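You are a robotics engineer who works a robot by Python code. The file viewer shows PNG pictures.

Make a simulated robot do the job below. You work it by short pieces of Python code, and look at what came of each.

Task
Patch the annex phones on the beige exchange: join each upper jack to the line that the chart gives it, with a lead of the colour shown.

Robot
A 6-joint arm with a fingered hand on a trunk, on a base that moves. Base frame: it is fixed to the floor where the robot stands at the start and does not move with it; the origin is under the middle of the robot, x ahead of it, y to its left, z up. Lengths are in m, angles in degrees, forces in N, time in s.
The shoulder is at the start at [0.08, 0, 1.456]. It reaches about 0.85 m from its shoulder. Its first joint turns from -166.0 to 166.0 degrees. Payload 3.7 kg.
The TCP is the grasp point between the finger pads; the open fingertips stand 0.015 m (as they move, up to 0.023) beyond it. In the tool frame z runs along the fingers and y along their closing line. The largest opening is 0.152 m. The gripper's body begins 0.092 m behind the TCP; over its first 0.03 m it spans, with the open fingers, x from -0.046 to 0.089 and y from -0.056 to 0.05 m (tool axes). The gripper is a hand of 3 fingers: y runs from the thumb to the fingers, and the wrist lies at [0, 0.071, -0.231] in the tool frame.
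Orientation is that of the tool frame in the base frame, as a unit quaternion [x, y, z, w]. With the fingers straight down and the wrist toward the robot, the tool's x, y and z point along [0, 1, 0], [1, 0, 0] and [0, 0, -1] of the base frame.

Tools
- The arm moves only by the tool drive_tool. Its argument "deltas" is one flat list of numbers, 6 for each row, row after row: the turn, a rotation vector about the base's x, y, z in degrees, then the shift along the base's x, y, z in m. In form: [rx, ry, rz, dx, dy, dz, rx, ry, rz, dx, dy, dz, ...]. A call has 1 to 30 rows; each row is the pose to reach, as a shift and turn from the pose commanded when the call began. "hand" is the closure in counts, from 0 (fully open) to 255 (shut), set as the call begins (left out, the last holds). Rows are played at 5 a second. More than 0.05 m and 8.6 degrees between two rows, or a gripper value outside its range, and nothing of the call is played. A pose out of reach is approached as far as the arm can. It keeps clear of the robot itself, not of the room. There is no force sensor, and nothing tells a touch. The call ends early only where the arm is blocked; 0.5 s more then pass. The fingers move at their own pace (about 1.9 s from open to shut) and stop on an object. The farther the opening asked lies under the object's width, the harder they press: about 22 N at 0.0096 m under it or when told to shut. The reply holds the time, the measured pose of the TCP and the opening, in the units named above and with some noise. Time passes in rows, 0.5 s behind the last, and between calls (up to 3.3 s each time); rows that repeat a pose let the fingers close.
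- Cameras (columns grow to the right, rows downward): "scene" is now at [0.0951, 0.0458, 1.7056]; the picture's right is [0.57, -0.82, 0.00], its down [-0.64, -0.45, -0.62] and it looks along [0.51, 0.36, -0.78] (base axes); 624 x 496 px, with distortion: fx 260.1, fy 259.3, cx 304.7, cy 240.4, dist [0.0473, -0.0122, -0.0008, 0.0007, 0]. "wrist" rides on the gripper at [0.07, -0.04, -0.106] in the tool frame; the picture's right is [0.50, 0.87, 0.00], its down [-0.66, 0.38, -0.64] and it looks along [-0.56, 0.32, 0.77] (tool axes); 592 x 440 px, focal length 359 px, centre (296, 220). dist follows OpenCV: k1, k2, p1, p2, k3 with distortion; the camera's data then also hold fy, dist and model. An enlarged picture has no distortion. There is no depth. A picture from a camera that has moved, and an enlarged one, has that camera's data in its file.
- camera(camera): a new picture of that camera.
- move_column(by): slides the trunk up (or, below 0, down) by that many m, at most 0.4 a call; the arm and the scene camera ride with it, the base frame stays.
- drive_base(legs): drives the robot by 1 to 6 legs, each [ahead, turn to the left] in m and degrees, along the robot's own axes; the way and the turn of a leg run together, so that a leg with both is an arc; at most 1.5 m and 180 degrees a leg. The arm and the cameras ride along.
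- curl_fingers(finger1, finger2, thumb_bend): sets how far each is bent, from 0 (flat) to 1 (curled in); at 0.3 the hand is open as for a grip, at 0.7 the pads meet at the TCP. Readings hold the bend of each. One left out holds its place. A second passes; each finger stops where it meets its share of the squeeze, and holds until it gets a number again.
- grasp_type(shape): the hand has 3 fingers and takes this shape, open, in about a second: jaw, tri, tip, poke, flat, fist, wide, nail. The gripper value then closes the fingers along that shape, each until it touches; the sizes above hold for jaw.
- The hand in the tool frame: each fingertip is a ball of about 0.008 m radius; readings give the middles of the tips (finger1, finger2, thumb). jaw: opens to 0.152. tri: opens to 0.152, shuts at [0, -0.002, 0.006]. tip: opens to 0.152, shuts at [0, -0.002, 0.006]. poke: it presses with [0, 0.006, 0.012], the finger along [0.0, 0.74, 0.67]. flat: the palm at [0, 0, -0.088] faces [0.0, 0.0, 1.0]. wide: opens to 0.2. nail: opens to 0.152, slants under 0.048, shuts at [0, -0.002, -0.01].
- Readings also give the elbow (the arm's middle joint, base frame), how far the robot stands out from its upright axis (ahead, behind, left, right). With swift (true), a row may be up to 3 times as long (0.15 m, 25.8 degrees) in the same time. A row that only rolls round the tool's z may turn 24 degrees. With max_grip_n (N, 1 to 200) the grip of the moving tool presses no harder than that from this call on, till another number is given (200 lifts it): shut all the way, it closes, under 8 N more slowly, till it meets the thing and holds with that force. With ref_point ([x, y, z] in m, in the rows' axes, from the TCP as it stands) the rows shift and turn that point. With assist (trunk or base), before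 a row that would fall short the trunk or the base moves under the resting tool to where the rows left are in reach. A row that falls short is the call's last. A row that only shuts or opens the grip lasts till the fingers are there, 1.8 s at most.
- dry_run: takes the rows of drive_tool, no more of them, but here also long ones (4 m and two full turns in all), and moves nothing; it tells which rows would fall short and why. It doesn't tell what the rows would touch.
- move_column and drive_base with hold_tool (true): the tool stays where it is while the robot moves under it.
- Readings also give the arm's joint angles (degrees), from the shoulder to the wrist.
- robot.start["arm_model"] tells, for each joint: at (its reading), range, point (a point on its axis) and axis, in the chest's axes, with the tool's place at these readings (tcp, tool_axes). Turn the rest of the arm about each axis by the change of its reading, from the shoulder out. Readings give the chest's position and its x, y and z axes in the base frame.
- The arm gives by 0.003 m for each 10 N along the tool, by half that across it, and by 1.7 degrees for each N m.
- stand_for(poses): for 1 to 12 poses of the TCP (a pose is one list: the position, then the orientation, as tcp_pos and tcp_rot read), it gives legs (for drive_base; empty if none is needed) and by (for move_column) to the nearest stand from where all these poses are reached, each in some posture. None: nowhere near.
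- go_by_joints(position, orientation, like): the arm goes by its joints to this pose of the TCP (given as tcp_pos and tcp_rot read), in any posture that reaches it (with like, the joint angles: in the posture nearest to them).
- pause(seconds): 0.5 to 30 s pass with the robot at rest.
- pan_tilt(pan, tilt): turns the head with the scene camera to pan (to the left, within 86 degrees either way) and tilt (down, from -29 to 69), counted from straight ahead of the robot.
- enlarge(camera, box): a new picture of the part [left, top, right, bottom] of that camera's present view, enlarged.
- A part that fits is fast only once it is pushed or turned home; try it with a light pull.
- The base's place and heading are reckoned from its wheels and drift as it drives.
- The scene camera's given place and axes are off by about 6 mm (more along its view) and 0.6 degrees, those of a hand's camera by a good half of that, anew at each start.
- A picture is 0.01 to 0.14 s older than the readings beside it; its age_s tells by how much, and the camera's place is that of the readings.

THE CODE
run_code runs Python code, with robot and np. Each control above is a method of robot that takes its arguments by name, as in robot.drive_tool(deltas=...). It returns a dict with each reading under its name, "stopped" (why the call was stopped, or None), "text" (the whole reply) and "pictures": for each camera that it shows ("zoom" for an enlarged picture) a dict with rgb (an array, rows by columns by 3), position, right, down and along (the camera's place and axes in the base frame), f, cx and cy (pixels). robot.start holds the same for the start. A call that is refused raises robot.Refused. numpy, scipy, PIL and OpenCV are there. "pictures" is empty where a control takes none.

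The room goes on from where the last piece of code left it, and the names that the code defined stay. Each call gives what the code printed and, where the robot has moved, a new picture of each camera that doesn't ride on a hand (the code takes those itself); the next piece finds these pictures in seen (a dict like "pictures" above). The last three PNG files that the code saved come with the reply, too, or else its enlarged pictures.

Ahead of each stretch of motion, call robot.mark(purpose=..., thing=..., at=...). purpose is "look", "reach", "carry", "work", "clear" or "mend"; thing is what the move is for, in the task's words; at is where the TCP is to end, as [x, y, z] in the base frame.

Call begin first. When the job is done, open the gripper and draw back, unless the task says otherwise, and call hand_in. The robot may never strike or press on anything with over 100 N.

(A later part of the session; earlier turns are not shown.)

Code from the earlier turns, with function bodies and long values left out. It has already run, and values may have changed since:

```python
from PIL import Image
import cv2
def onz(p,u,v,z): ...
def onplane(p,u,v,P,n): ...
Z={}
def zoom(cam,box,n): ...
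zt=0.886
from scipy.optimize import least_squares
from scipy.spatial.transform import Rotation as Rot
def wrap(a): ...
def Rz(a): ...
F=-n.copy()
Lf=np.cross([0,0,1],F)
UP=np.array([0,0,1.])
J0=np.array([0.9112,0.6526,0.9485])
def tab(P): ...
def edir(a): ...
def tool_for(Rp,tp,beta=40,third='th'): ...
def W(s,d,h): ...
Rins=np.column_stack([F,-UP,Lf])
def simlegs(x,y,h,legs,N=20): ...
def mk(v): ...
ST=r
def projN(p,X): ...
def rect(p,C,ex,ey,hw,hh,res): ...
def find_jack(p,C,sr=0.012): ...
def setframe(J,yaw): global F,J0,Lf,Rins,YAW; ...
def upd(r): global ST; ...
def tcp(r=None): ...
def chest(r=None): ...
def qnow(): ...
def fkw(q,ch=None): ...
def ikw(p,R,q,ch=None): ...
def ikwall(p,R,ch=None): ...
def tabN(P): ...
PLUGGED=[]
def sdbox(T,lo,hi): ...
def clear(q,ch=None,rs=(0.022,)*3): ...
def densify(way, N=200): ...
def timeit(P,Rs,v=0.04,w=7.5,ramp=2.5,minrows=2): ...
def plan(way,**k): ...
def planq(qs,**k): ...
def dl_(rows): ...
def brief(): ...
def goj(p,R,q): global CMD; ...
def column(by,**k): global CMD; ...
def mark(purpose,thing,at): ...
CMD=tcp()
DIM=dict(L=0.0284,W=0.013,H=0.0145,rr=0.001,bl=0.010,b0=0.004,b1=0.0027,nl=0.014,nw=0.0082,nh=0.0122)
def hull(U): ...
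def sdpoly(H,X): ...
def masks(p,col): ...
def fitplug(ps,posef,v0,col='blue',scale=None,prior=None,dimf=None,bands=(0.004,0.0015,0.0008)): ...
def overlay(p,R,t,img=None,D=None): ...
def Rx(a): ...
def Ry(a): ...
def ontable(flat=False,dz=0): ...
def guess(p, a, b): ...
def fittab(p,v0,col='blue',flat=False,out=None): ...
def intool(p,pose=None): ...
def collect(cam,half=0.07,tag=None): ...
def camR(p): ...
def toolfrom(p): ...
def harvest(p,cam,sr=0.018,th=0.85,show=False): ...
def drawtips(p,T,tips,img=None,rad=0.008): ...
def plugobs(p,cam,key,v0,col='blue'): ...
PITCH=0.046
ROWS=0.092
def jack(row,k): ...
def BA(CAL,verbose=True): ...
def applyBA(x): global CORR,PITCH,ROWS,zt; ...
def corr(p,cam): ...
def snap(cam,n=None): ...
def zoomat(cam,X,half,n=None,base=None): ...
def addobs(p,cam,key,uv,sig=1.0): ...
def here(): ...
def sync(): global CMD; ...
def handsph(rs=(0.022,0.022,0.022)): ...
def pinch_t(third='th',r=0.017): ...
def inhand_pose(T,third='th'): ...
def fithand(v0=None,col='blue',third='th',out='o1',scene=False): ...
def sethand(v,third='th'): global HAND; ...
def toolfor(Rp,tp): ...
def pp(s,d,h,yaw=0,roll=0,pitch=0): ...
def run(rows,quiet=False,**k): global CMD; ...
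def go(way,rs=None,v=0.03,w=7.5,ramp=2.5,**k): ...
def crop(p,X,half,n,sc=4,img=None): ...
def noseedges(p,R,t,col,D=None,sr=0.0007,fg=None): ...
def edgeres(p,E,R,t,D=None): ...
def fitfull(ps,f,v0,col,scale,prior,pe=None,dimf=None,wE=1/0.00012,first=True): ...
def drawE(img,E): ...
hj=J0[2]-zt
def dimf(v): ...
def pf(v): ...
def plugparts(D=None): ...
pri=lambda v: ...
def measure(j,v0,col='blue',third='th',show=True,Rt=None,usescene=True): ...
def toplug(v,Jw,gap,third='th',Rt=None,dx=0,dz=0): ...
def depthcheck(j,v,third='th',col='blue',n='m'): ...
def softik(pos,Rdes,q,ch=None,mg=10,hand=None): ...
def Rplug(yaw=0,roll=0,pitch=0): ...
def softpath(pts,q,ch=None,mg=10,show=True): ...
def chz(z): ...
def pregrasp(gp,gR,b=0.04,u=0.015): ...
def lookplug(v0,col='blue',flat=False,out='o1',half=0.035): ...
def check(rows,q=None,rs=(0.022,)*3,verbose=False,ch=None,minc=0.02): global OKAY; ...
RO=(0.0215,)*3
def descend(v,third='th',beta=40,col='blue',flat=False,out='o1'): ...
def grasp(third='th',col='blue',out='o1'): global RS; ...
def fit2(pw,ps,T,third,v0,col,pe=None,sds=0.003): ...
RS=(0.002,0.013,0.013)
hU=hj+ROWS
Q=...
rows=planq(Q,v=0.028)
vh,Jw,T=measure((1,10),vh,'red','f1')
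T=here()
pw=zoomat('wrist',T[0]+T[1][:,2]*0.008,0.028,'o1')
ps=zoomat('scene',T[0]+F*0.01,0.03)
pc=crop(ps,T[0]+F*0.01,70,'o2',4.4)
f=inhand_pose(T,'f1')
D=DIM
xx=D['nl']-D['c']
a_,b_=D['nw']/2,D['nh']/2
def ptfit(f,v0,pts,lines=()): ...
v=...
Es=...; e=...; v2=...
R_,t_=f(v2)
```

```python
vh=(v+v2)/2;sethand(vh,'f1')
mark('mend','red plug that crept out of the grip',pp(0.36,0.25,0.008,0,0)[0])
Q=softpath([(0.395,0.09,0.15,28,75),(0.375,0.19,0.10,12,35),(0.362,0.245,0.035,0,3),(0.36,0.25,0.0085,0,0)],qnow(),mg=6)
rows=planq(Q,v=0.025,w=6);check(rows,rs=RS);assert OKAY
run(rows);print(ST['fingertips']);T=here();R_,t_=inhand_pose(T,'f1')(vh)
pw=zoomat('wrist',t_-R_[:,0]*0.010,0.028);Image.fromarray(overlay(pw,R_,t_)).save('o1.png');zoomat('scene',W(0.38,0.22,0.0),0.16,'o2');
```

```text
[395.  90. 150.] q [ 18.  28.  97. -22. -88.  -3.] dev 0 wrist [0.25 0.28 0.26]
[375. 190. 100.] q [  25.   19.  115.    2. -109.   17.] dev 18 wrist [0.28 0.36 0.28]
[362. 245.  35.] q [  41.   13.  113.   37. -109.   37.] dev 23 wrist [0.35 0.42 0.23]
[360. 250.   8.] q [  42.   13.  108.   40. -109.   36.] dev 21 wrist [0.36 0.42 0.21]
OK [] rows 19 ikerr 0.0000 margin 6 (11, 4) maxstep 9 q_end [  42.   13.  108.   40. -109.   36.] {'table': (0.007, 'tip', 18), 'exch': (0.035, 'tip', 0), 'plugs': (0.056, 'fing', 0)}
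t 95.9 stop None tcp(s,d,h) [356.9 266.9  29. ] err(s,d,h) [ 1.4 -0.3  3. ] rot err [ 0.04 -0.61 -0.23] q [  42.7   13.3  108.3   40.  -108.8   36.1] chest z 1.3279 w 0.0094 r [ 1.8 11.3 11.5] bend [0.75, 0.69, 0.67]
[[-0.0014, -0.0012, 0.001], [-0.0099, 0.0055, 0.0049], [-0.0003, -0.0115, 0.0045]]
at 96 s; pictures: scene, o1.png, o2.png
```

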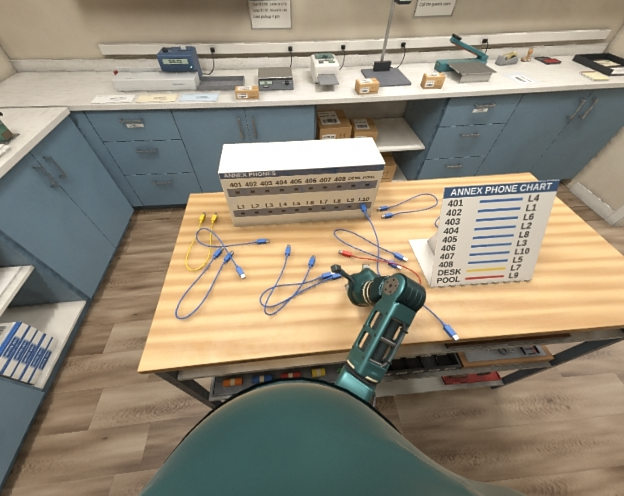

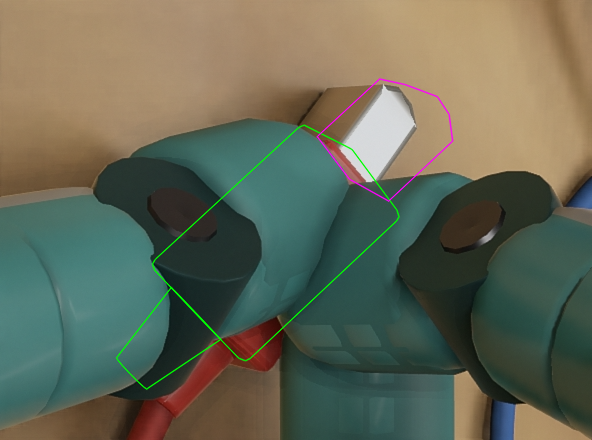

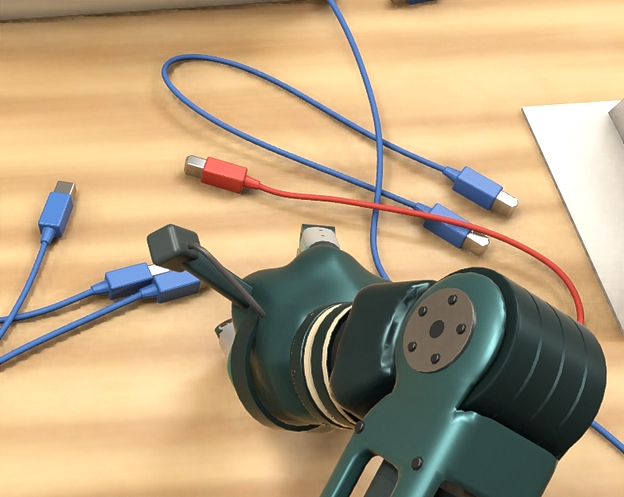

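```python
run([CMD],hand=211)
pw=zoomat('wrist',W(0.36,0.265,0.007),0.03,'o1');
```

```text
t 97.1 stop None tcp(s,d,h) [355.7 267.3  24.9] err(s,d,h) [ 0.2  0.2 -1.1] rot err [ 0.04 -0.08 -0.21] q [  42.5   13.1  108.1   39.8 -108.9   36.2] chest z 1.3289 w 0.026 r [22.  22.  21.7] bend [0.63, 0.63, 0.63]
at 97 s; pictures: scene, o1.png
```

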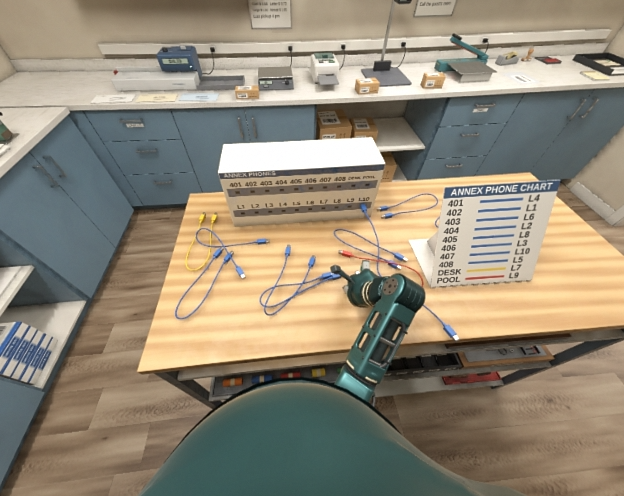

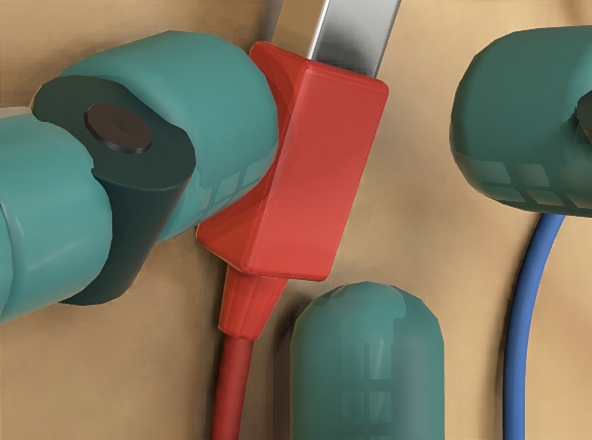

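```python
pw=Z['o1'];va=fittab(pw,guess(pw,(237,335),(372,-45)),'red')
PINCH_P=np.array([-0.0200,0,0.0022])
gp,gR=tool_for(*ontable()(va),40,'th');mark('reach','red lead, plug for L9',gp)
pg=pregrasp(gp,gR,0.04,0.02)
rows=plan([(CMD[0]+UP*0.035,CMD[1]),pg],v=0.03);check(rows,rs=RO);assert OKAY
run(rows);sync();ps=zoomat('scene',W(0.40,0.22,0.0),0.16,'o2');snap('wrist','w');va=lookplug(va,'red')
```

```text
plug centre s,d [354.6 259.7] yaw rel 12.4 edge rms 0.292
OK [] rows 18 ikerr 0.0000 margin 2 (2, 4) maxstep 6 q_end [ 59.   7. 106.  82. -71. 113.] {'table': (0.01, 'tip', 0)}
t 101.0 stop None tcp(s,d,h) [363.5 293.7  65.5] err(s,d,h) [ 1.1 -1.3 -0.3] rot err [ 0.03  0.12 -0.27] q [ 58.9   6.6 105.5  82.  -70.8 113.6] chest z 1.3289 w 0.0261 r [22.  22.  21.7] bend [0.63, 0.63, 0.63]
sync [-0.2 -1.9 -0.4] [ 0.18 -0.03 -0.17]
plug centre s,d [357.6 269.1] yaw rel 24.3 moved [-8.8 -4.4 11.9] rms 0.000
at 101 s; pictures: scene, o2.png, w.png, o1.png
```

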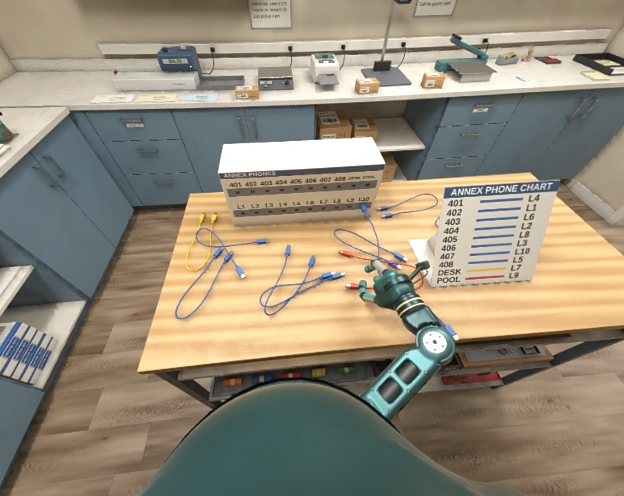

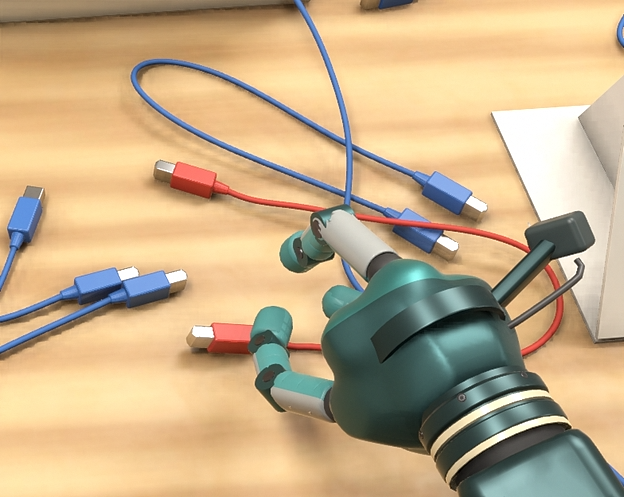

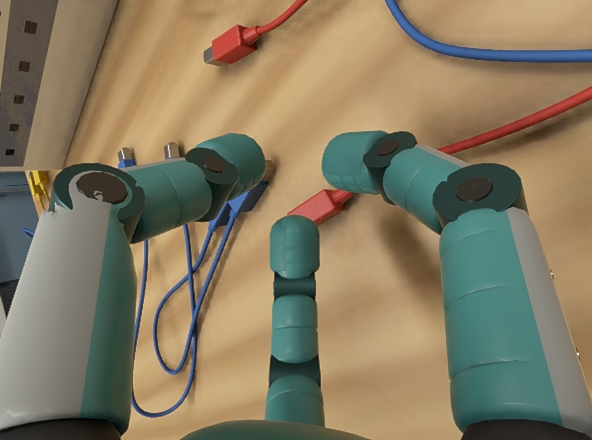

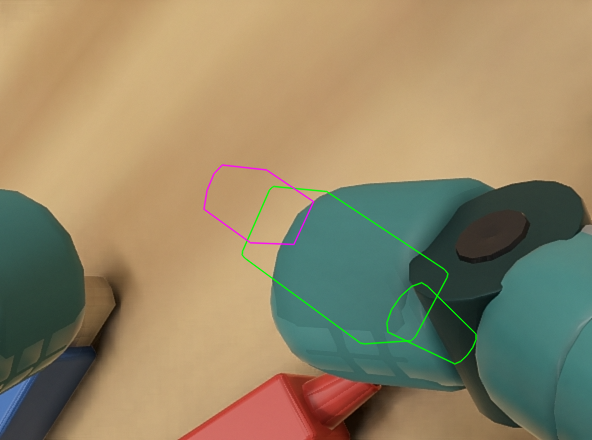

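```python
def fitboth(ps,v0,col,n='o1'):
    out=[];ims=[]
    for flat in (False,True):
        v,e,Es=fitfull(ps,ontable(flat),v0,col,[1e-3,1e-3,2],lambda v:np.zeros(1));out.append(v)
        print('flat' if flat else 'edge',(tabN([v[0],v[1],0])[:2]*1000).round(1),'yaw %.1f rms %.3f'%(wrap(v[2]-YAW),e))
        p=ps[0];R_,t_=ontable(flat)(v);ppm=p['f']/((t_-p['position'])@p['along']);c=crop(p,t_-R_[:,0]*0.012,ppm*0.034,None,200/(ppm*0.034));ims.append(overlay(c,R_,t_)[:298,:398])
    Image.fromarray(np.hstack(ims)).save(n+'.png');return out
w=Z['w'];po=Z['o2']
gb=guess(w,(258,32),(207,58));vb=fitboth([zoomat('wrist',np.r_[gb[:2],zt],0.04)],gb,'red','o1')
ga=guess(po,(292,345),(188,338));va=fitboth([zoomat('scene',np.r_[ga[:2],zt],0.03),zoomat('wrist',np.r_[ga[:2],zt],0.03)],ga,'red','o3')
```

```text
edge [329.7 161.4] yaw 63.1 rms 0.153
flat [327.9 159.3] yaw 61.4 rms 0.415
edge [327.1 283.4] yaw 84.1 rms 0.264
flat [325.5 283.3] yaw 84.6 rms 0.482
at 101 s; pictures: o1.png, o3.png
```

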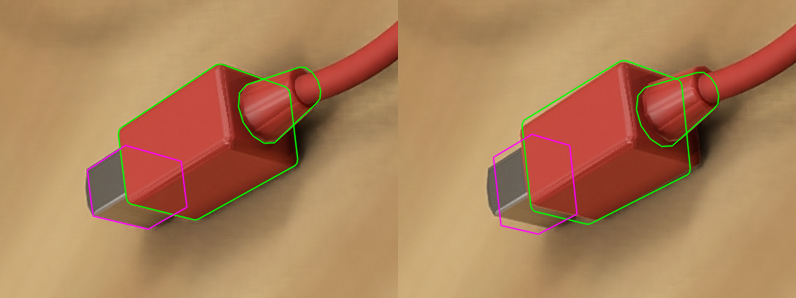

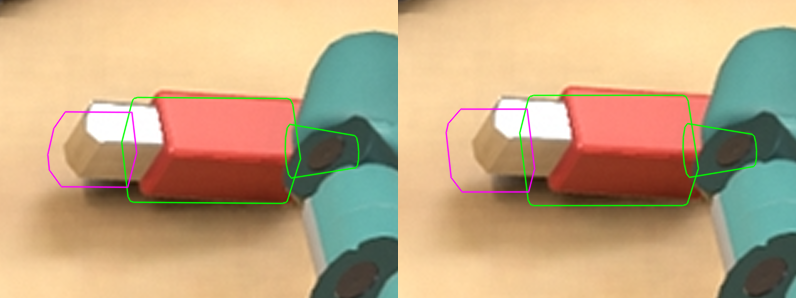

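```python
va=va[0];vb=vb[0]
def basenow():
    c,Rc=chest();return c[0],c[1],np.degrees(np.arctan2(Rc[1,0],Rc[0,0]))
def chat(s,d,z,h=0): P=W(s,d,0);return np.r_[P[:2],z],Rz(YAW+h)
def shiftlegs(s,d,h=0,th=62):
    x,y,h0=basenow();tg=W(s,d,0);sg=1 if s>tab([x,y,0])[0] else -1
    mk=lambda v:[[-0.07,YAW+sg*th-h0],[v[0],0],[-0.05,h-sg*th],[v[1],0]]
    r=least_squares(lambda v:simlegs(x,y,h0,mk(v))[-1,:2]-tg[:2],[-0.1,0.1]);return [[round(float(a),3),round(float(b),1)] for a,b in mk(r.x)]
def checkdrive(legs,q,rs=RO):
    best={};z=chest()[0][2]
    for x,y,h in simlegs(*basenow(),legs,6):
        for k,v in clear(q,(np.array([x,y,z]),Rz(h)),rs).items():
            if k not in best or v[0]<best[k][0]: best[k]=v
    print(legs,best)
chn=chat(0.40,0.765,1.329)
gp,gR=tool_for(*ontable()(va),42,'th')
print([q.round(0) for q in ikwall(gp,gR,chn)],clear(ikwall(gp,gR,chn)[0],chn))
pg=pregrasp(gp,gR,0.02,0.10)
for q in ikwall(*pg,chn): print(q.round(0),clear(q,chn))
qn=[q for q in ikwall(*pg,chn) if q[4]<0][0]
legs=shiftlegs(0.40,0.765);checkdrive(legs,qn)
rows=planq([qn],v=0.04);check(rows,rs=RO)
for z in (1.29,1.32): print(z,[q.round(0) for q in ikwall(*tool_for(Rins,jack(0,9)),chat(0.4,0.765,z))],[q.round(0) for q in ikwall(gp,gR,chat(0.4,0.765,z))])
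```

```text
[array([  22.,   19.,   80.,   90., -106.,   98.]), array([ 22.,  19.,  80., -90., 106., -82.])] {'table': (-0.001, 'tip'), 'exch': (0.201, 'cam'), 'chart': (0.013, 'wrist'), 'plugs': (0.169, 'cam')}
[  24.   24.   97.   98. -106.  122.] {'table': (0.098, 'elbow'), 'exch': (0.202, 'cam'), 'chart': (0.065, 'wrist'), 'plugs': (0.206, 'fing')}
[ 24.  24.  97. -82. 106. -58.] {'table': (0.098, 'elbow'), 'exch': (0.202, 'cam'), 'chart': (0.066, 'wrist'), 'plugs': (0.206, 'fing')}
[[-0.07, 60.1], [-0.23, 0.0], [-0.05, -62.0], [0.213, 0.0]] {'table': (0.098, 'elbow'), 'exch': (0.203, 'cam'), 'chart': (0.066, 'wrist'), 'plugs': (0.207, 'fing')}
OK [] rows 13 ikerr 0.0000 margin 9 (12, 4) maxstep 3 q_end [  24.   24.   97.   98. -106.  122.] {'table': (0.046, 'tip', 0)}
1.29 [array([ -17.,   31.,   55., -102.,  -18., -167.]), array([-17.,  31.,  55.,  78.,  18.,  13.])] [array([  22.,   19.,   87.,   93., -106.,  107.]), array([ 22.,  19.,  87., -87., 106., -73.])]
1.32 [array([ -17.,   33.,   44., -125.,  -21., -143.]), array([-17.,  33.,  44.,  55.,  21.,  37.])] [array([  22.,   19.,   82.,   91., -106.,  100.]), array([ 22.,  19.,  82., -89., 106., -80.])]
at 101 s; pictures: none, as the robot has not moved
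```

```python
mark('reach','red lead, plug for L9',gp)
run(rows)
r=upd(robot.drive_base(legs=legs));print(r['stopped'],r['robot x, y, heading'],r['chest position'])
r=upd(robot.pan_tilt(pan=8,tilt=52));CMD=here()
def relocate(sr=0.02):
    O=[]
    for k in (2,5,8):
        p=zoomat('scene',jack(0,k)+UP*0.045,0.085)
        for r_ in (0,1):
            for kk in range(max(1,k-2),min(10,k+2)+1):
                if (r_,kk) in PLUGGED: continue
                X,sc=find_jack(p,jack(r_,kk),sr)
                if sc>0.85: O.append((p,r_,kk,projN(p,X)))
    def res(x):
        L_=Rz(x[2])[:,1];return np.concatenate([(projN(p,np.r_[x[:2],J0[2]]-L_*PITCH*(k-1)+UP*ROWS*r_)-uv)/p['f']*700 for p,r_,k,uv in O])
    s=least_squares(res,np.r_[J0[:2],YAW],x_scale=[1e-3,1e-3,0.1],loss='soft_l1');old=J0.copy(),YAW
    print(len(O),'shift',((s.x[:2]-J0[:2])*1000).round(1),'yaw',round(s.x[2]-YAW,2),'rms mm %.2f'%np.sqrt(np.mean(s.fun**2)))
    setframe(np.r_[s.x[:2],J0[2]],s.x[2]);print('stand',tab(chest()[0]),basenow()[2]-YAW);return old
zoomat('scene',W(0.3,0.15,0.0),0.3,'o2');old=relocate()
```

```text
t 104.1 stop None tcp(s,d,h) [ 67.2 297.  133.9] err(s,d,h) [-1.1  1.9  0.6] rot err [-0.56 -0.39  0.19] q [  23.6   23.1   98.7   97.5 -106.4  122.1] chest z 1.3289 w 0.0261 r [22.  22.  21.7] bend [0.63, 0.63, 0.63]
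None [0.1979, 0.1611, 11.8] [0.1977, 0.1626, 1.3289]
27 shift [-2.2  3.6] yaw 0.39 rms mm 0.05
stand [0.3921 0.766  0.4297] 3.0725639534566334
at 114 s; pictures: scene, o2.png
```

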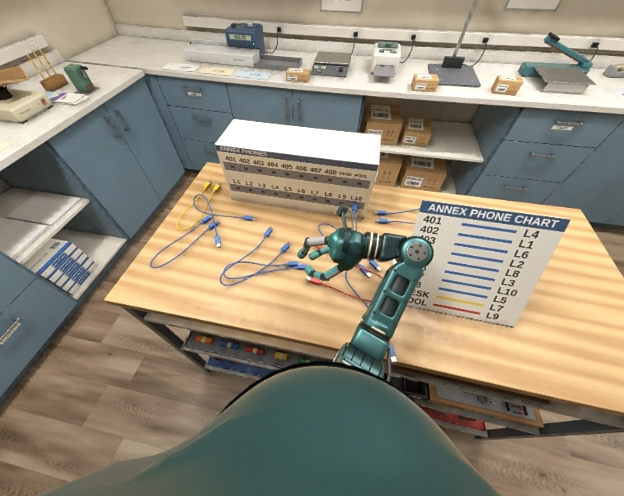

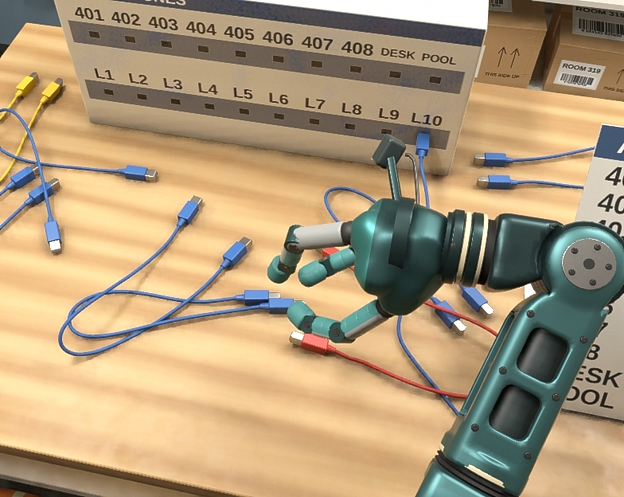

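```python
new=(J0.copy(),YAW);setframe(*old)
pa=corr(Z['all'],'scene');CBL=onz(pa,566,353,zt);print('chart BL',tab(CBL),'TL',tab(onplane(pa,591,150,CBL,Lf)),'foot',tab(onz(pa,526,246,zt)),'table',[tab(onz(pa,*q,zt)) for q in [(47,137),(0,350),(330,490)]])
setframe(*new)
pz=zoom('scene',[400,190,600,350],'o3');pz=corr(pz,'scene')
po=Z['o2'];ga=guess(po,(335,349),(291,339));ps=zoomat('scene',np.r_[ga[:2],zt],0.03);va=fittab(ps,ga,'red',out='o1')
```

```text
chart BL [0.5525 0.3003 0.    ] TL [0.5525 0.1575 0.2556] foot [ 0.5568  0.1183 -0.    ] table [array([-0.2305, -0.1999,  0.    ]), array([-0.2274,  0.2215,  0.    ]), array([0.2046, 0.4456, 0.    ])]
plug centre s,d [329.3 283.5] yaw rel 81.7 edge rms 0.271
at 114 s; pictures: o3.png, o1.png
```

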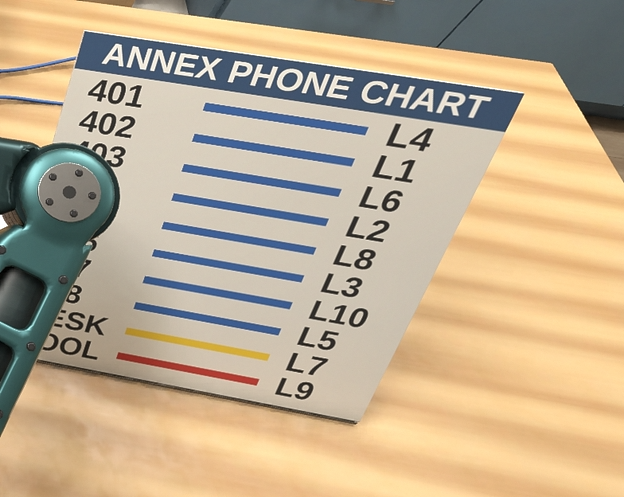

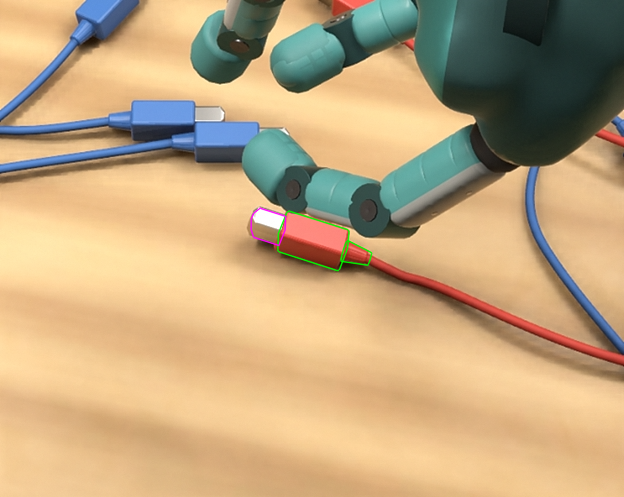

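```python
import inspect
s1=open('lib1.py').read();i=s1.index('def clear(');j=s1.index('def densify(')
sc=s1[i:j].replace('[-0.21,-0.2,-0.8],[1.21,0.465,0]','[-0.23,-0.2,-0.8],[1.2,0.45,0]').replace('a=np.array([0.309,0]);b=np.array([0.17,0.268])','a=np.array([0.301,0]);b=np.array([0.157,0.258])').replace('0.559-T','0.5525-T').replace('[0.46,0,0.23]','[0.456,0,0.225]')
exec(sc)
gp,gR=tool_for(*ontable()(va),43,'th')
go([(gp+UP*0.045-gR[:,2]*0.018,gR)],rs=RO,v=0.03);sync()
va=lookplug(va,'red')
```

```text
OK [] rows 5 ikerr 0.0000 margin 8 (4, 4) maxstep 4 q_end [  28.   20.   91.   93. -107.  111.] {'table': (0.056, 'tip', 4), 'chart': (0.062, 'wrist', 4)}
t 115.5 stop None tcp(s,d,h) [348.9 286.4  77. ] err(s,d,h) [ 1.8  0.2 -0.3] rot err [0.13 0.19 0.26] q [  28.5   20.6   90.3   93.5 -107.2  111.1] chest z 1.3297 w 0.0261 r [22.  22.  21.7] bend [0.63, 0.63, 0.63]
sync [-0.4  0.1 -0.8] [0.09 0.21 0.12]
plug centre s,d [324.2 285. ] yaw rel 90.2 moved [-2.2  4.8  8.5] rms 0.264
at 115 s; pictures: scene, o1.png
```

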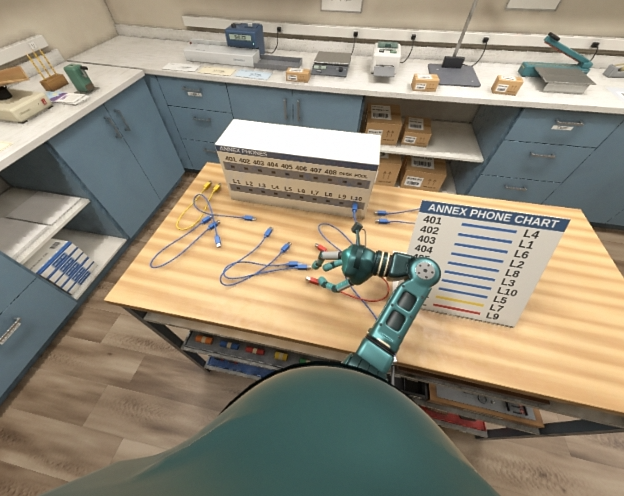

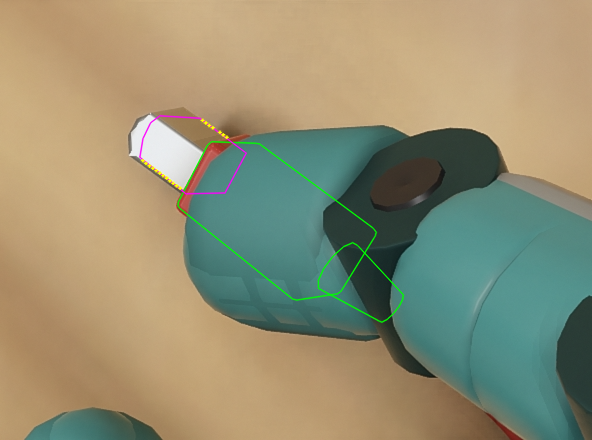

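```python
p=zoomat('wrist',ontable()(np.r_[W(0.3293,0.2835,0)[:2],YAW+81.7])[1]-Rz(YAW+81.7)[:,0]*0.012,0.035)
yw=YAW+82.5
def r_(x):
    R_,t_=ontable()(np.r_[x,yw]);return np.concatenate([projN(p,t_+R_@np.array(X))-uv for X,uv in [((xx,-a_,b_),(151,114)),((xx,a_,b_),(131,155)),((xx,-a_,-b_),(183,108))]])
s=least_squares(r_,va[:2],x_scale=1e-3);va=np.r_[s.x,yw];print(tab([*s.x,0]),s.fun)
va=descend(va,'th',43,'red')
```

```text
[ 0.3214  0.289  -0.9   ] [-1.4804 -1.6242 -5.1215 -5.0389  6.6383  6.8749]
OK [] rows 7 ikerr 0.0000 margin 8 (1, 4) maxstep 2 q_end [  26.   17.   83.   90. -105.  100.] {'table': (-0.001, 'tip', 6), 'chart': (0.035, 'wrist', 6)}
t 117.2 stop None tcp(s,d,h) [327.  289.7  22.8] err(s,d,h) [0.6 0.1 2.8] rot err [-0.22 -0.46 -0.22] q [  25.8   17.5   83.3   89.6 -105.4   99.8] chest z 1.3297 w 0.0266 r [22.  22.  21.7] bend [0.63, 0.63, 0.63]
plug centre s,d [323.6 286. ] yaw rel 95.3 moved [ 3.3 -1.7 12.8] rms 0.380
tips in plug frame [[-23.6, -14.4, 1.1], [-13.8, 21.5, 1.2], [3.4, -1.6, 25.7]]
at 117 s; pictures: scene, o1.png
```

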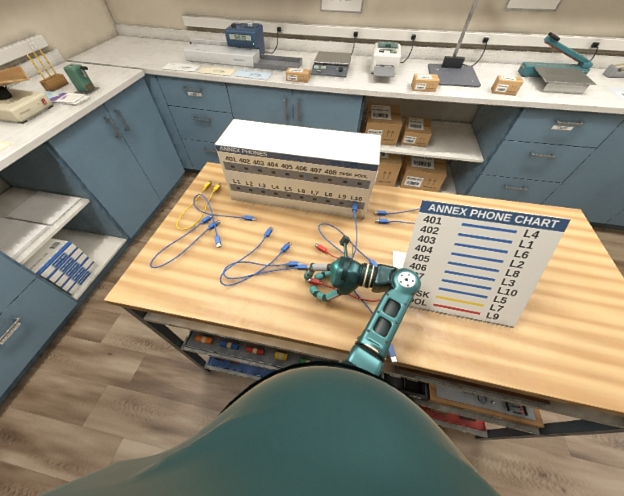

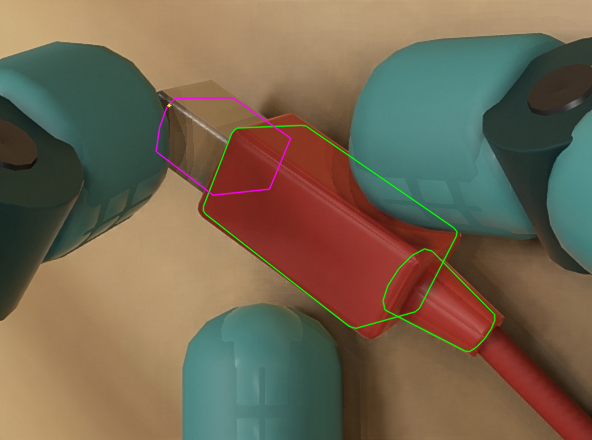

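```python
T=here();R_,t_=ontable()(va)
pw=zoomat('wrist',t_-R_[:,0]*0.012,0.028);ps=zoomat('scene',t_-R_[:,0]*0.012,0.03)
def free6(v):
    R=Rz(v[3])@Ry(v[4])@Rx(v[5]);return R,v[:3]+R[:,0]*DIM['L']/2
def fit6(pw,v0,col,ps=None,n='m',sdz=0.01):
    v0=np.array(v0,float)
    v,e,Es=fitfull([pw]+([ps] if ps else []),free6,v0,col,[1e-3]*3+[2]*3,lambda v:np.array([(v[2]-v0[2])/sdz,(v[4]-v0[4])/20,(v[5]-v0[5])/20])*2)
    R_,t_=free6(v);print('centre',(tabN(v[:3])*1000).round(1),'yaw %.1f pitch %.1f roll %.1f rms %.3f'%(wrap(v[3]-YAW),v[4],v[5],e))
    lo=(t_+plugparts()[0]@R_.T)[:,2].min()-zt;ln=(t_+plugparts()[2]@R_.T)[:,2].min()-zt;print('lowest body, nose mm',round(lo*1000,1),round(ln*1000,1))
    ims=[cv2.resize(drawE(overlay(pw,R_,t_),Es[0]),(500,372))]
    if ps:
        ppm=ps['f']/((t_-ps['position'])@ps['along']);b=crop(ps,t_-R_[:,0]*0.008,ppm*0.04,None,250/(ppm*0.04));ims.append(overlay(b,R_,t_)[:372,:499])
    Image.fromarray(np.hstack(ims)).save(n+'.png');return v
v6=fit6(pw,np.r_[va[:2],zt+0.011,va[2]-3,10,0],'red')
R_,t_=free6(v6);ppm=ps['f']/((t_-ps['position'])@ps['along']);b=crop(ps,t_-R_[:,0]*0.008,ppm*0.05,None,300/(ppm*0.05));Image.fromarray(overlay(b,R_,t_)).save('o2.png')
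```

```text
centre [325.8 284.2  10.9] yaw 90.7 pitch -11.3 roll -0.4 rms 0.152
lowest body, nose mm 1.0 7.9
at 117 s; pictures: m.png, o2.png
```

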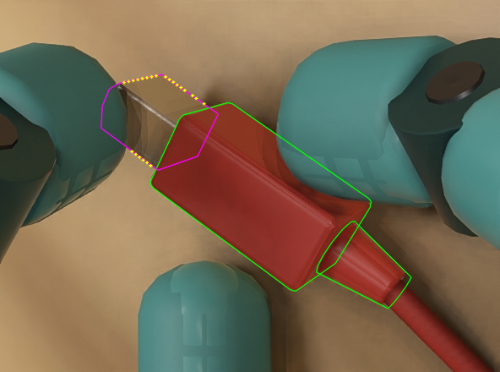

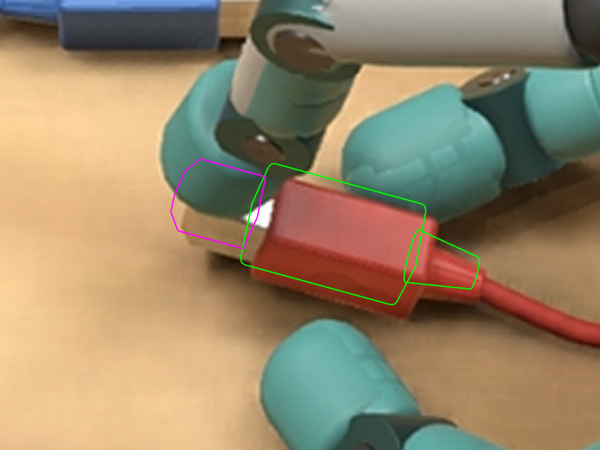

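```python
def aim(v6,third='th',beta=40,yaw=None,flat=False,dz=0):
    R_,t_=free6(v6);P=t_+R_@np.array([PINCH_P[0],0,0]);Rp=Rz(v6[3] if yaw is None else yaw)
    P[2]=zt+DIM['H']/2+dz
    return tool_for(Rp,P-Rp[:,0]*PINCH_P[0],beta,third)
gp,gR=aim(v6,'th',43,yaw=YAW+87)
print(((tabN(gp)-tabN(here()[0]))*1000).round(1))
CMDc=CMD;T=here();d=gp-T[0];d[2]=0
go([(CMD[0]+d,gR)],rs=RO,v=0.005,w=3,ramp=1)
def curl(third,a,b):
    k=dict(finger1=a,finger2=a,thumb_bend=a);k[{'th':'thumb_bend','f1':'finger1','f2':'finger2'}[third]]=b
    upd(robot.curl_fingers(**k));brief();print(ST['fingertips'])
curl('th',0.8,0.715)
vh,ph=fithand(np.array([0,0,0.001,-3,0,0.]),'red')
```

```text
[ 5.1 -4.2 -1.4]
OK [] rows 3 ikerr 0.0000 margin 5 (2, 4) maxstep 3 q_end [  25.   21.   76.   90. -110.   97.] {'table': (-0.001, 'tip', 0), 'chart': (0.016, 'wrist', 2)}
t 118.1 stop None tcp(s,d,h) [332.8 284.9  23.8] err(s,d,h) [ 1.3 -0.5  3.8] rot err [-0.   -0.51  0.01] q [  25.6   21.5   77.    89.7 -109.7   97.4] chest z 1.3297 w 0.0266 r [22.  22.  21.7] bend [0.63, 0.63, 0.63]
t 119.2 stop None tcp(s,d,h) [333.3 285.3  24. ] err(s,d,h) [ 1.9 -0.1  4. ] rot err [-0.   -0.57 -0.14] q [  25.6   21.4   77.1   89.8 -109.6   97.5] chest z 1.3298 w 0.0002 r [12.4 15.5  3.5] bend [0.69, 0.68, 0.7]
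[[0.011, 0.0057, 0.0033], [-0.0135, 0.0077, 0.0047], [-0.0003, -0.0035, 0.005]]
in hand: shift mm [-3.  -0.1  0.5] pitch,yaw,roll [ 2.7  0.2 -0.7] rms 0.175
at 119 s; pictures: scene, o1.png
```

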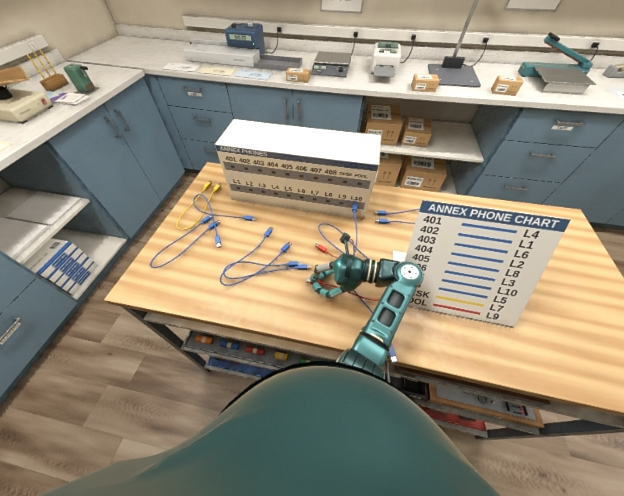

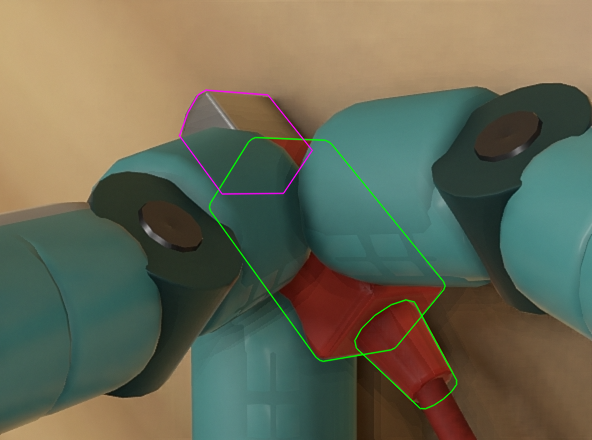

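```python
def tipsinplug(v,third='th'):
    sethand(v,third);print('tips in plug frame',[(HAND[1].T@(x-HAND[0])*1000).round(1).tolist() for x in np.array(ST['fingertips'])])
tipsinplug(vh)
T=here();R_,t_=inhand_pose(T)(vh);ps=zoomat('scene',t_,0.03);ppm=ps['f']/((t_-ps['position'])@ps['along']);b=crop(ps,t_-R_[:,0]*0.008,ppm*0.05,None,300/(ppm*0.05));Image.fromarray(overlay(b,R_,t_)).save('o2.png')
print(((tabN(T[0])-tabN(CMD[0]))*1000).round(1))
```

```text
tips in plug frame [[-17.5, -10.9, 5.4], [-17.5, 13.6, 3.3], [-10.5, 0.3, 11.8]]
[-0.5 -1.   3.2]
at 119 s; pictures: o2.png
```

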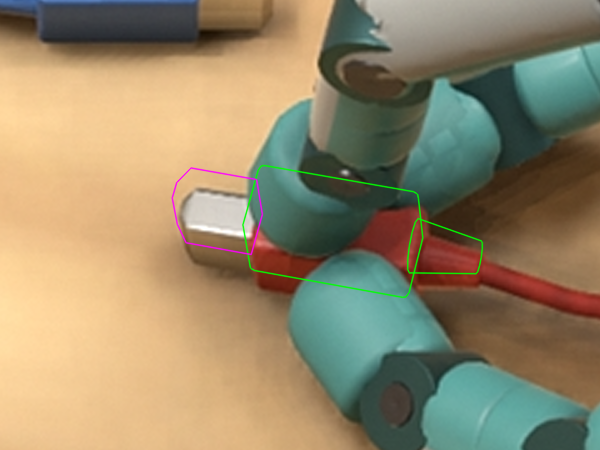

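```python
RS=(0.013,0.0145,0.0035);sethand(vh)
pre=toplug(vh,jack(0,9),0.012)
sol=ikwall(*pre);print([q.round(0) for q in sol],[q.round(0) for q in ikwall(*toplug(vh,jack(0,9),-0.021))])
qe=[q for q in sol if q[4]>0][0]
Q=softpath([(0.31,0.28,0.06,82,0),(0.33,0.23,0.12,50,35),(0.355,0.14,0.125,22,70)],qnow(),mg=4)
rows=planq(Q+[qe],v=0.03);check(rows,rs=RS,verbose=True)
print(robot.dry_run(deltas=dl_(rows))['text'])
```

```text
[array([ -12.,   26.,   55., -124.,  -16., -144.]), array([-12.,  26.,  55.,  56.,  16.,  36.])] [array([ -11.,   35.,   39., -144.,  -20., -124.]), array([-11.,  35.,  39.,  37.,  20.,  56.])]
[310. 280.  60.] q [  27.   19.   86.   97. -104.  107.] dev 0 wrist [0.55 0.31 0.16]
[330. 230. 120.] q [ 23.   1. 122.  83. -74.  89.] dev 1 wrist [0.48 0.42 0.2 ]
[355. 140. 125.] q [ -0.  -0. 113.  47. -31.  69.] dev 2 wrist [0.37 0.4  0.16]
0 [331. 285.  26.] [  26.   21.   77.   91. -109.   99.] 0.0 (0.008, 'tip')
1 [330. 285.  44.] [  26.   21.   80.   93. -108.  102.] 0.0 (0.025, 'tip')
2 [327. 283.  71.] [  27.   19.   86.   97. -104.  107.] 0.0 (0.053, 'tip')
3 [323. 275.  86.] [  27.   16.   94.   96. -100.  106.] 0.0 (0.066, 'tip')
4 [319. 271.  94.] [ 26.  13. 101.  94. -95. 104.] 0.0 (0.073, 'fing')
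5 [318. 269. 103.] [ 26.   9. 108.  92. -91. 101.] 0.0 (0.08, 'fing')
6 [319. 267. 111.] [ 25.   6. 114.  90. -86.  97.] 0.0 (0.086, 'fing')
7 [324. 262. 121.] [ 25.   3. 119.  87. -81.  94.] 0.0 (0.093, 'fing')
8 [334. 251. 128.] [ 24.   1. 121.  84. -76.  90.] 0.0 (0.099, 'fing')
9 [349. 231. 130.] [ 22.   1. 121.  79. -70.  87.] 0.0 (0.099, 'fing')
10 [359. 212. 127.] [ 19.   0. 121.  73. -63.  84.] 0.0 (0.093, 'fing')
11 [364. 196. 122.] [ 15.   0. 120.  66. -57.  81.] 0.0 (0.086, 'fing')
12 [364. 183. 119.] [ 11.   0. 119.  59. -50.  78.] 0.0 (0.081, 'fing')
13 [360. 172. 121.] [  6.  -0. 117.  53. -43.  75.] 0.0 (0.079, 'fing')
14 [354. 163. 126.] [  1.  -0. 115.  48. -36.  71.] 0.0 (0.08, 'fing')
15 [350. 153. 132.] [ -3.   0. 110.  47. -25.  65.] 0.0 (0.081, 'fing')
16 [346. 129. 126.] [ -7.   4. 101.  48. -13.  58.] 0.0 (0.071, 'fing')
17 [342. 103. 113.] [-9.  9. 90. 49. -4. 52.] 0.0 (0.056, 'fing')
18 [341.  78.  96.] [-11.  15.  78.  50.   3.  46.] 0.0 (0.04, 'fing')
19 [345.  56.  79.] [-12.  21.  66.  53.  10.  40.] 0.0 (0.024, 'fing')
20 [352.  45.  68.] [-12.  25.  58.  55.  14.  37.] 0.0 (0.013, 'fing')
21 [355.  42.  64.] [-12.  26.  55.  56.  16.  36.] 0.0 (0.01, 'fing')
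OK [] rows 22 ikerr 0.0000 margin 6 (0, 4) maxstep 12 q_end [-12.  26.  55.  56.  16.  36.] {'table': (0.008, 'tip', 0), 'exch': (0.026, 'tip', 21), 'chart': (0.018, 'wrist', 0), 'plugs': (0.033, 'tip', 21)}
every row is in reach
fingertips at the last pose, as now bent (base frame): [[0.909, 0.301, 0.977], [0.91, 0.299, 0.953], [0.916, 0.308, 0.966]]
at 119 s; pictures: scene
```

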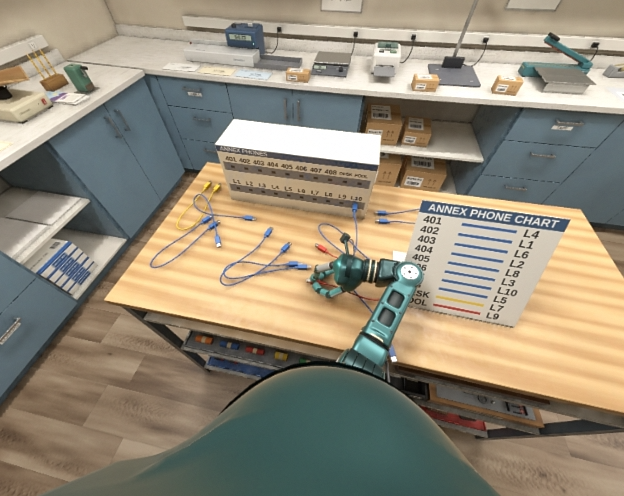

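```python
mark('carry','red lead, plug to L9',pre[0])
run(rows);print(ST['fingertips']);sync();zoomat('scene',W(0.38,0.2,0.02),0.2,'o2')
vh,Jw,T=measure((0,9),vh,'red');tipsinplug(vh)
```

```text
t 124.0 stop None tcp(s,d,h) [356.9  42.6  67. ] err(s,d,h) [2.  0.7 3.3] rot err [ 0.05 -0.28 -0.18] q [-12.4  25.7  56.3  57.1  15.4  34.4] chest z 1.3297 w 0.003 r [12.4 14.5  8.7] bend [0.69, 0.68, 0.7]
[[0.011, 0.0057, 0.0033], [-0.0128, 0.0069, 0.0048], [-0.0002, -0.0087, 0.006]]
sync [ 0.4 -0.1  1.8] [-0.01 -0.31 -0.1 ]
inhand [-1.8  0.3  0.4] [ 2.7  0.5 -4. ] rms 0.20 nE [22, 24] off {'wrist': [-1.4, 0.8], 'scene': [0.0, 0.1]}
tip-jack (right,gap,up) [ 2.  10.7  0.7] rot(roll,pitch,yaw) [-3.3  0.1  0. ]
tips in plug frame [[-18.8, -11.5, 4.9], [-18.1, 12.3, 4.7], [-7.8, -1.2, 15.5]]
at 124 s; pictures: scene, o2.png, m.png
```

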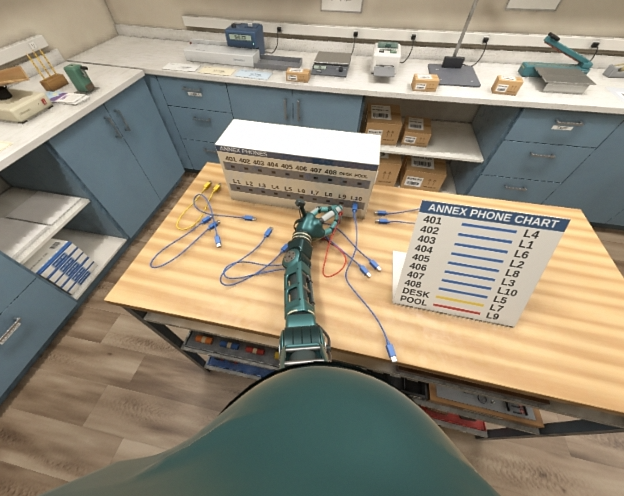

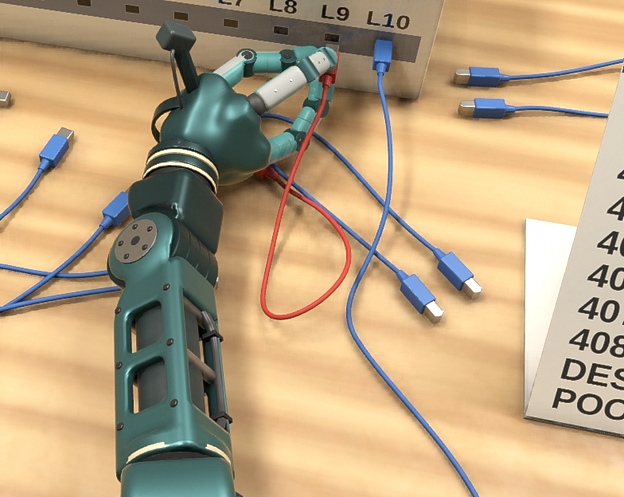

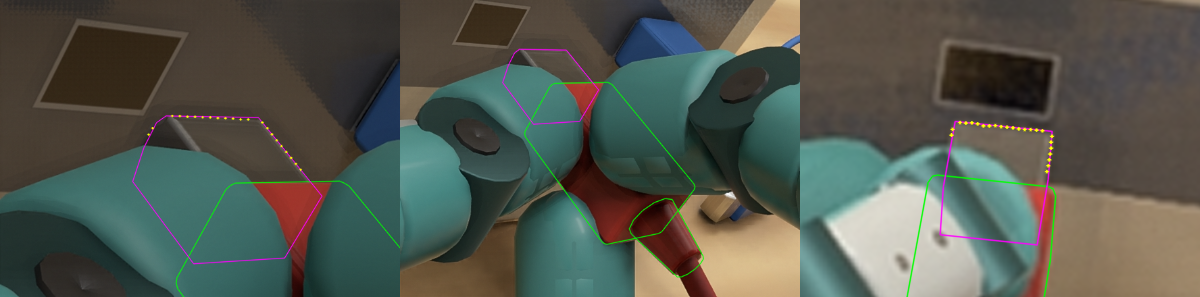

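```python
upd(robot.curl_fingers(thumb_bend=0.75));brief();print(ST['fingertips'])
vh,Jw,T=measure((0,9),vh,'red');tipsinplug(vh)
```

```text
t 125.0 stop None tcp(s,d,h) [357.5  41.1  67. ] err(s,d,h) [ 2.2 -0.7  1.4] rot err [-0.37 -0.03 -0.01] q [-12.3  25.8  56.   56.5  15.3  34.7] chest z 1.3297 w 0.0001 r [12.4 13.7  4.9] bend [0.69, 0.69, 0.78]
[[0.011, 0.0057, 0.0033], [-0.0119, 0.0067, 0.0029], [0.0007, 0.0049, -0.0016]]
inhand [-2.5 -0.8 -5.9] [-7.4  0.4 13.9] rms 0.23 nE [29, 24] off {'wrist': [-1.3, 1.4], 'scene': [-0.0, 0.0]}
tip-jack (right,gap,up) [ 3.  10.  -0.3] rot(roll,pitch,yaw) [14.2 -9.9  1.2]
tips in plug frame [[-17.4, -8.9, 14.5], [-18.2, 13.2, 8.6], [-20.0, 2.1, 16.1]]
at 125 s; pictures: scene, m.png
```

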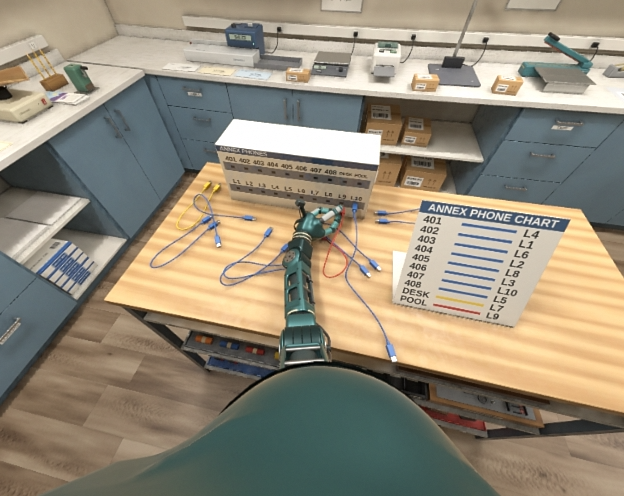

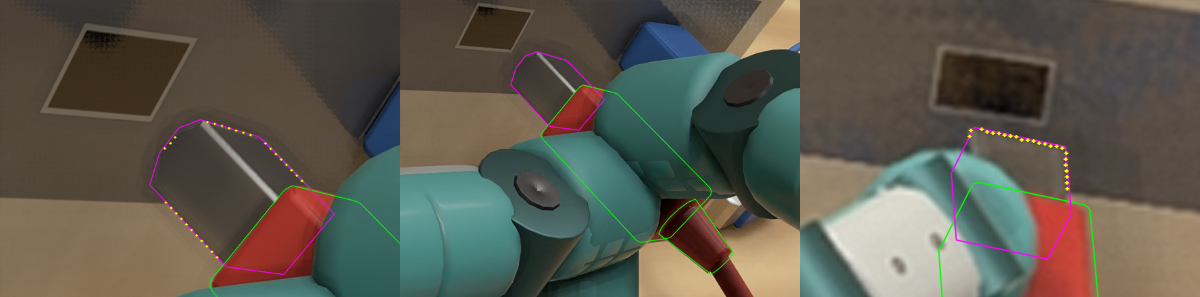

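```python
sethand(vh);RS=(0.013,0.0137,0.001)
mark('mend','red plug shoved by the thumb',pp(0.315,0.285,0.01,80,0)[0])
Q=[np.array([-9,9,90,49,-4,52.])]+softpath([(0.345,0.20,0.11,42,35),(0.315,0.275,0.05,74,3),(0.312,0.28,0.0105,76,0,-5)],np.array([10,0,119,59,-50,78.]),mg=4)
rows=planq(Q,v=0.035);check(rows,rs=RS);assert OKAY
run(rows);print(ST['fingertips']);T=here();R_,t_=inhand_pose(T)(vh)
pw=zoomat('wrist',t_-R_[:,0]*0.010,0.028);Image.fromarray(overlay(pw,R_,t_)).save('o1.png');zoomat('scene',W(0.38,0.22,0.0),0.16,'o2');
```

```text
[345. 200. 110.] q [ 10.  -4. 127.  56. -55.  87.] dev 0 wrist [0.42 0.44 0.2 ]
[315. 275.  50.] q [ 26.   8. 109.  85. -96.  99.] dev 1 wrist [0.52 0.38 0.19]
[312. 280.  11.] q [ 27.   8.  96.  90. -98.  90.] dev 0 wrist [0.53 0.37 0.13]
OK [] rows 18 ikerr 0.0000 margin 17 (17, 4) maxstep 14 q_end [ 27.   8.  96.  90. -98.  90.] {'table': (0.007, 'tip', 17), 'exch': (0.032, 'tip', 0), 'plugs': (0.035, 'tip', 0)}
t 129.0 stop None tcp(s,d,h) [329.4 287.1  27.3] err(s,d,h) [ 2.  -0.2  0.1] rot err [-0.34 -0.4   0.13] q [ 27.8   8.8  95.9  89.6 -98.8  90.2] chest z 1.3298 w 0.0001 r [12.4 13.7  3.2] bend [0.69, 0.69, 0.77]
[[0.011, 0.0057, 0.0033], [-0.0119, 0.0067, 0.0029], [0.0, 0.0032, -0.0012]]
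at 129 s; pictures: scene, o1.png, o2.png
```

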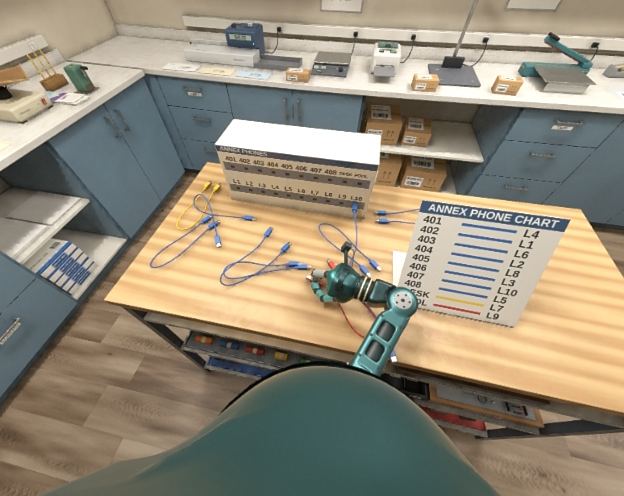

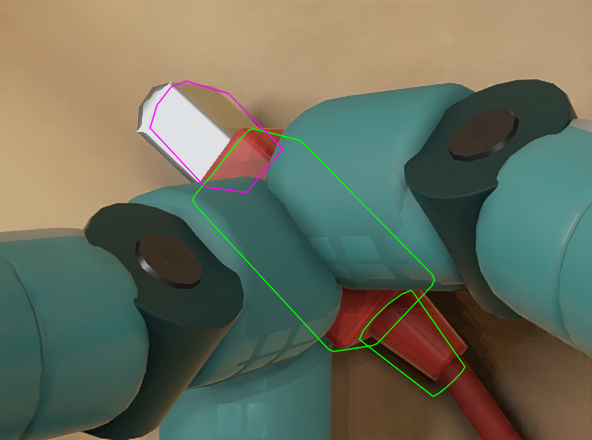

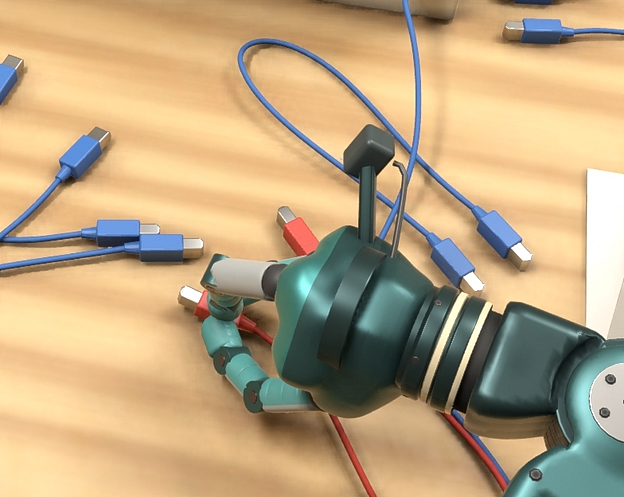

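```python
run([CMD],hand=211);sync()
T=here();R_,t_=inhand_pose(T)(vh);pw=zoomat('wrist',t_-R_[:,0]*0.012,0.03)
v6=fit6(pw,np.r_[(t_-R_[:,0]*0.0136)[:2],zt+0.009,YAW+76,-5,0],'red')
```

```text
t 129.7 stop None tcp(s,d,h) [329.6 287.1  27. ] err(s,d,h) [ 2.2 -0.2 -0.2] rot err [-0.4  -0.32  0.28] q [ 27.8   8.8  95.9  89.5 -98.8  90.3] chest z 1.3297 w 0.015 r [13.8 16.1  3.7] bend [0.68, 0.67, 0.74]
sync [ 2.1 -0.5  0.7] [-0.32 -0.45  0.27]
centre [328.4 279.2  13.2] yaw 64.6 pitch -4.6 roll -2.5 rms 0.282
lowest body, nose mm 4.5 8.4
at 130 s; pictures: scene, m.png
```

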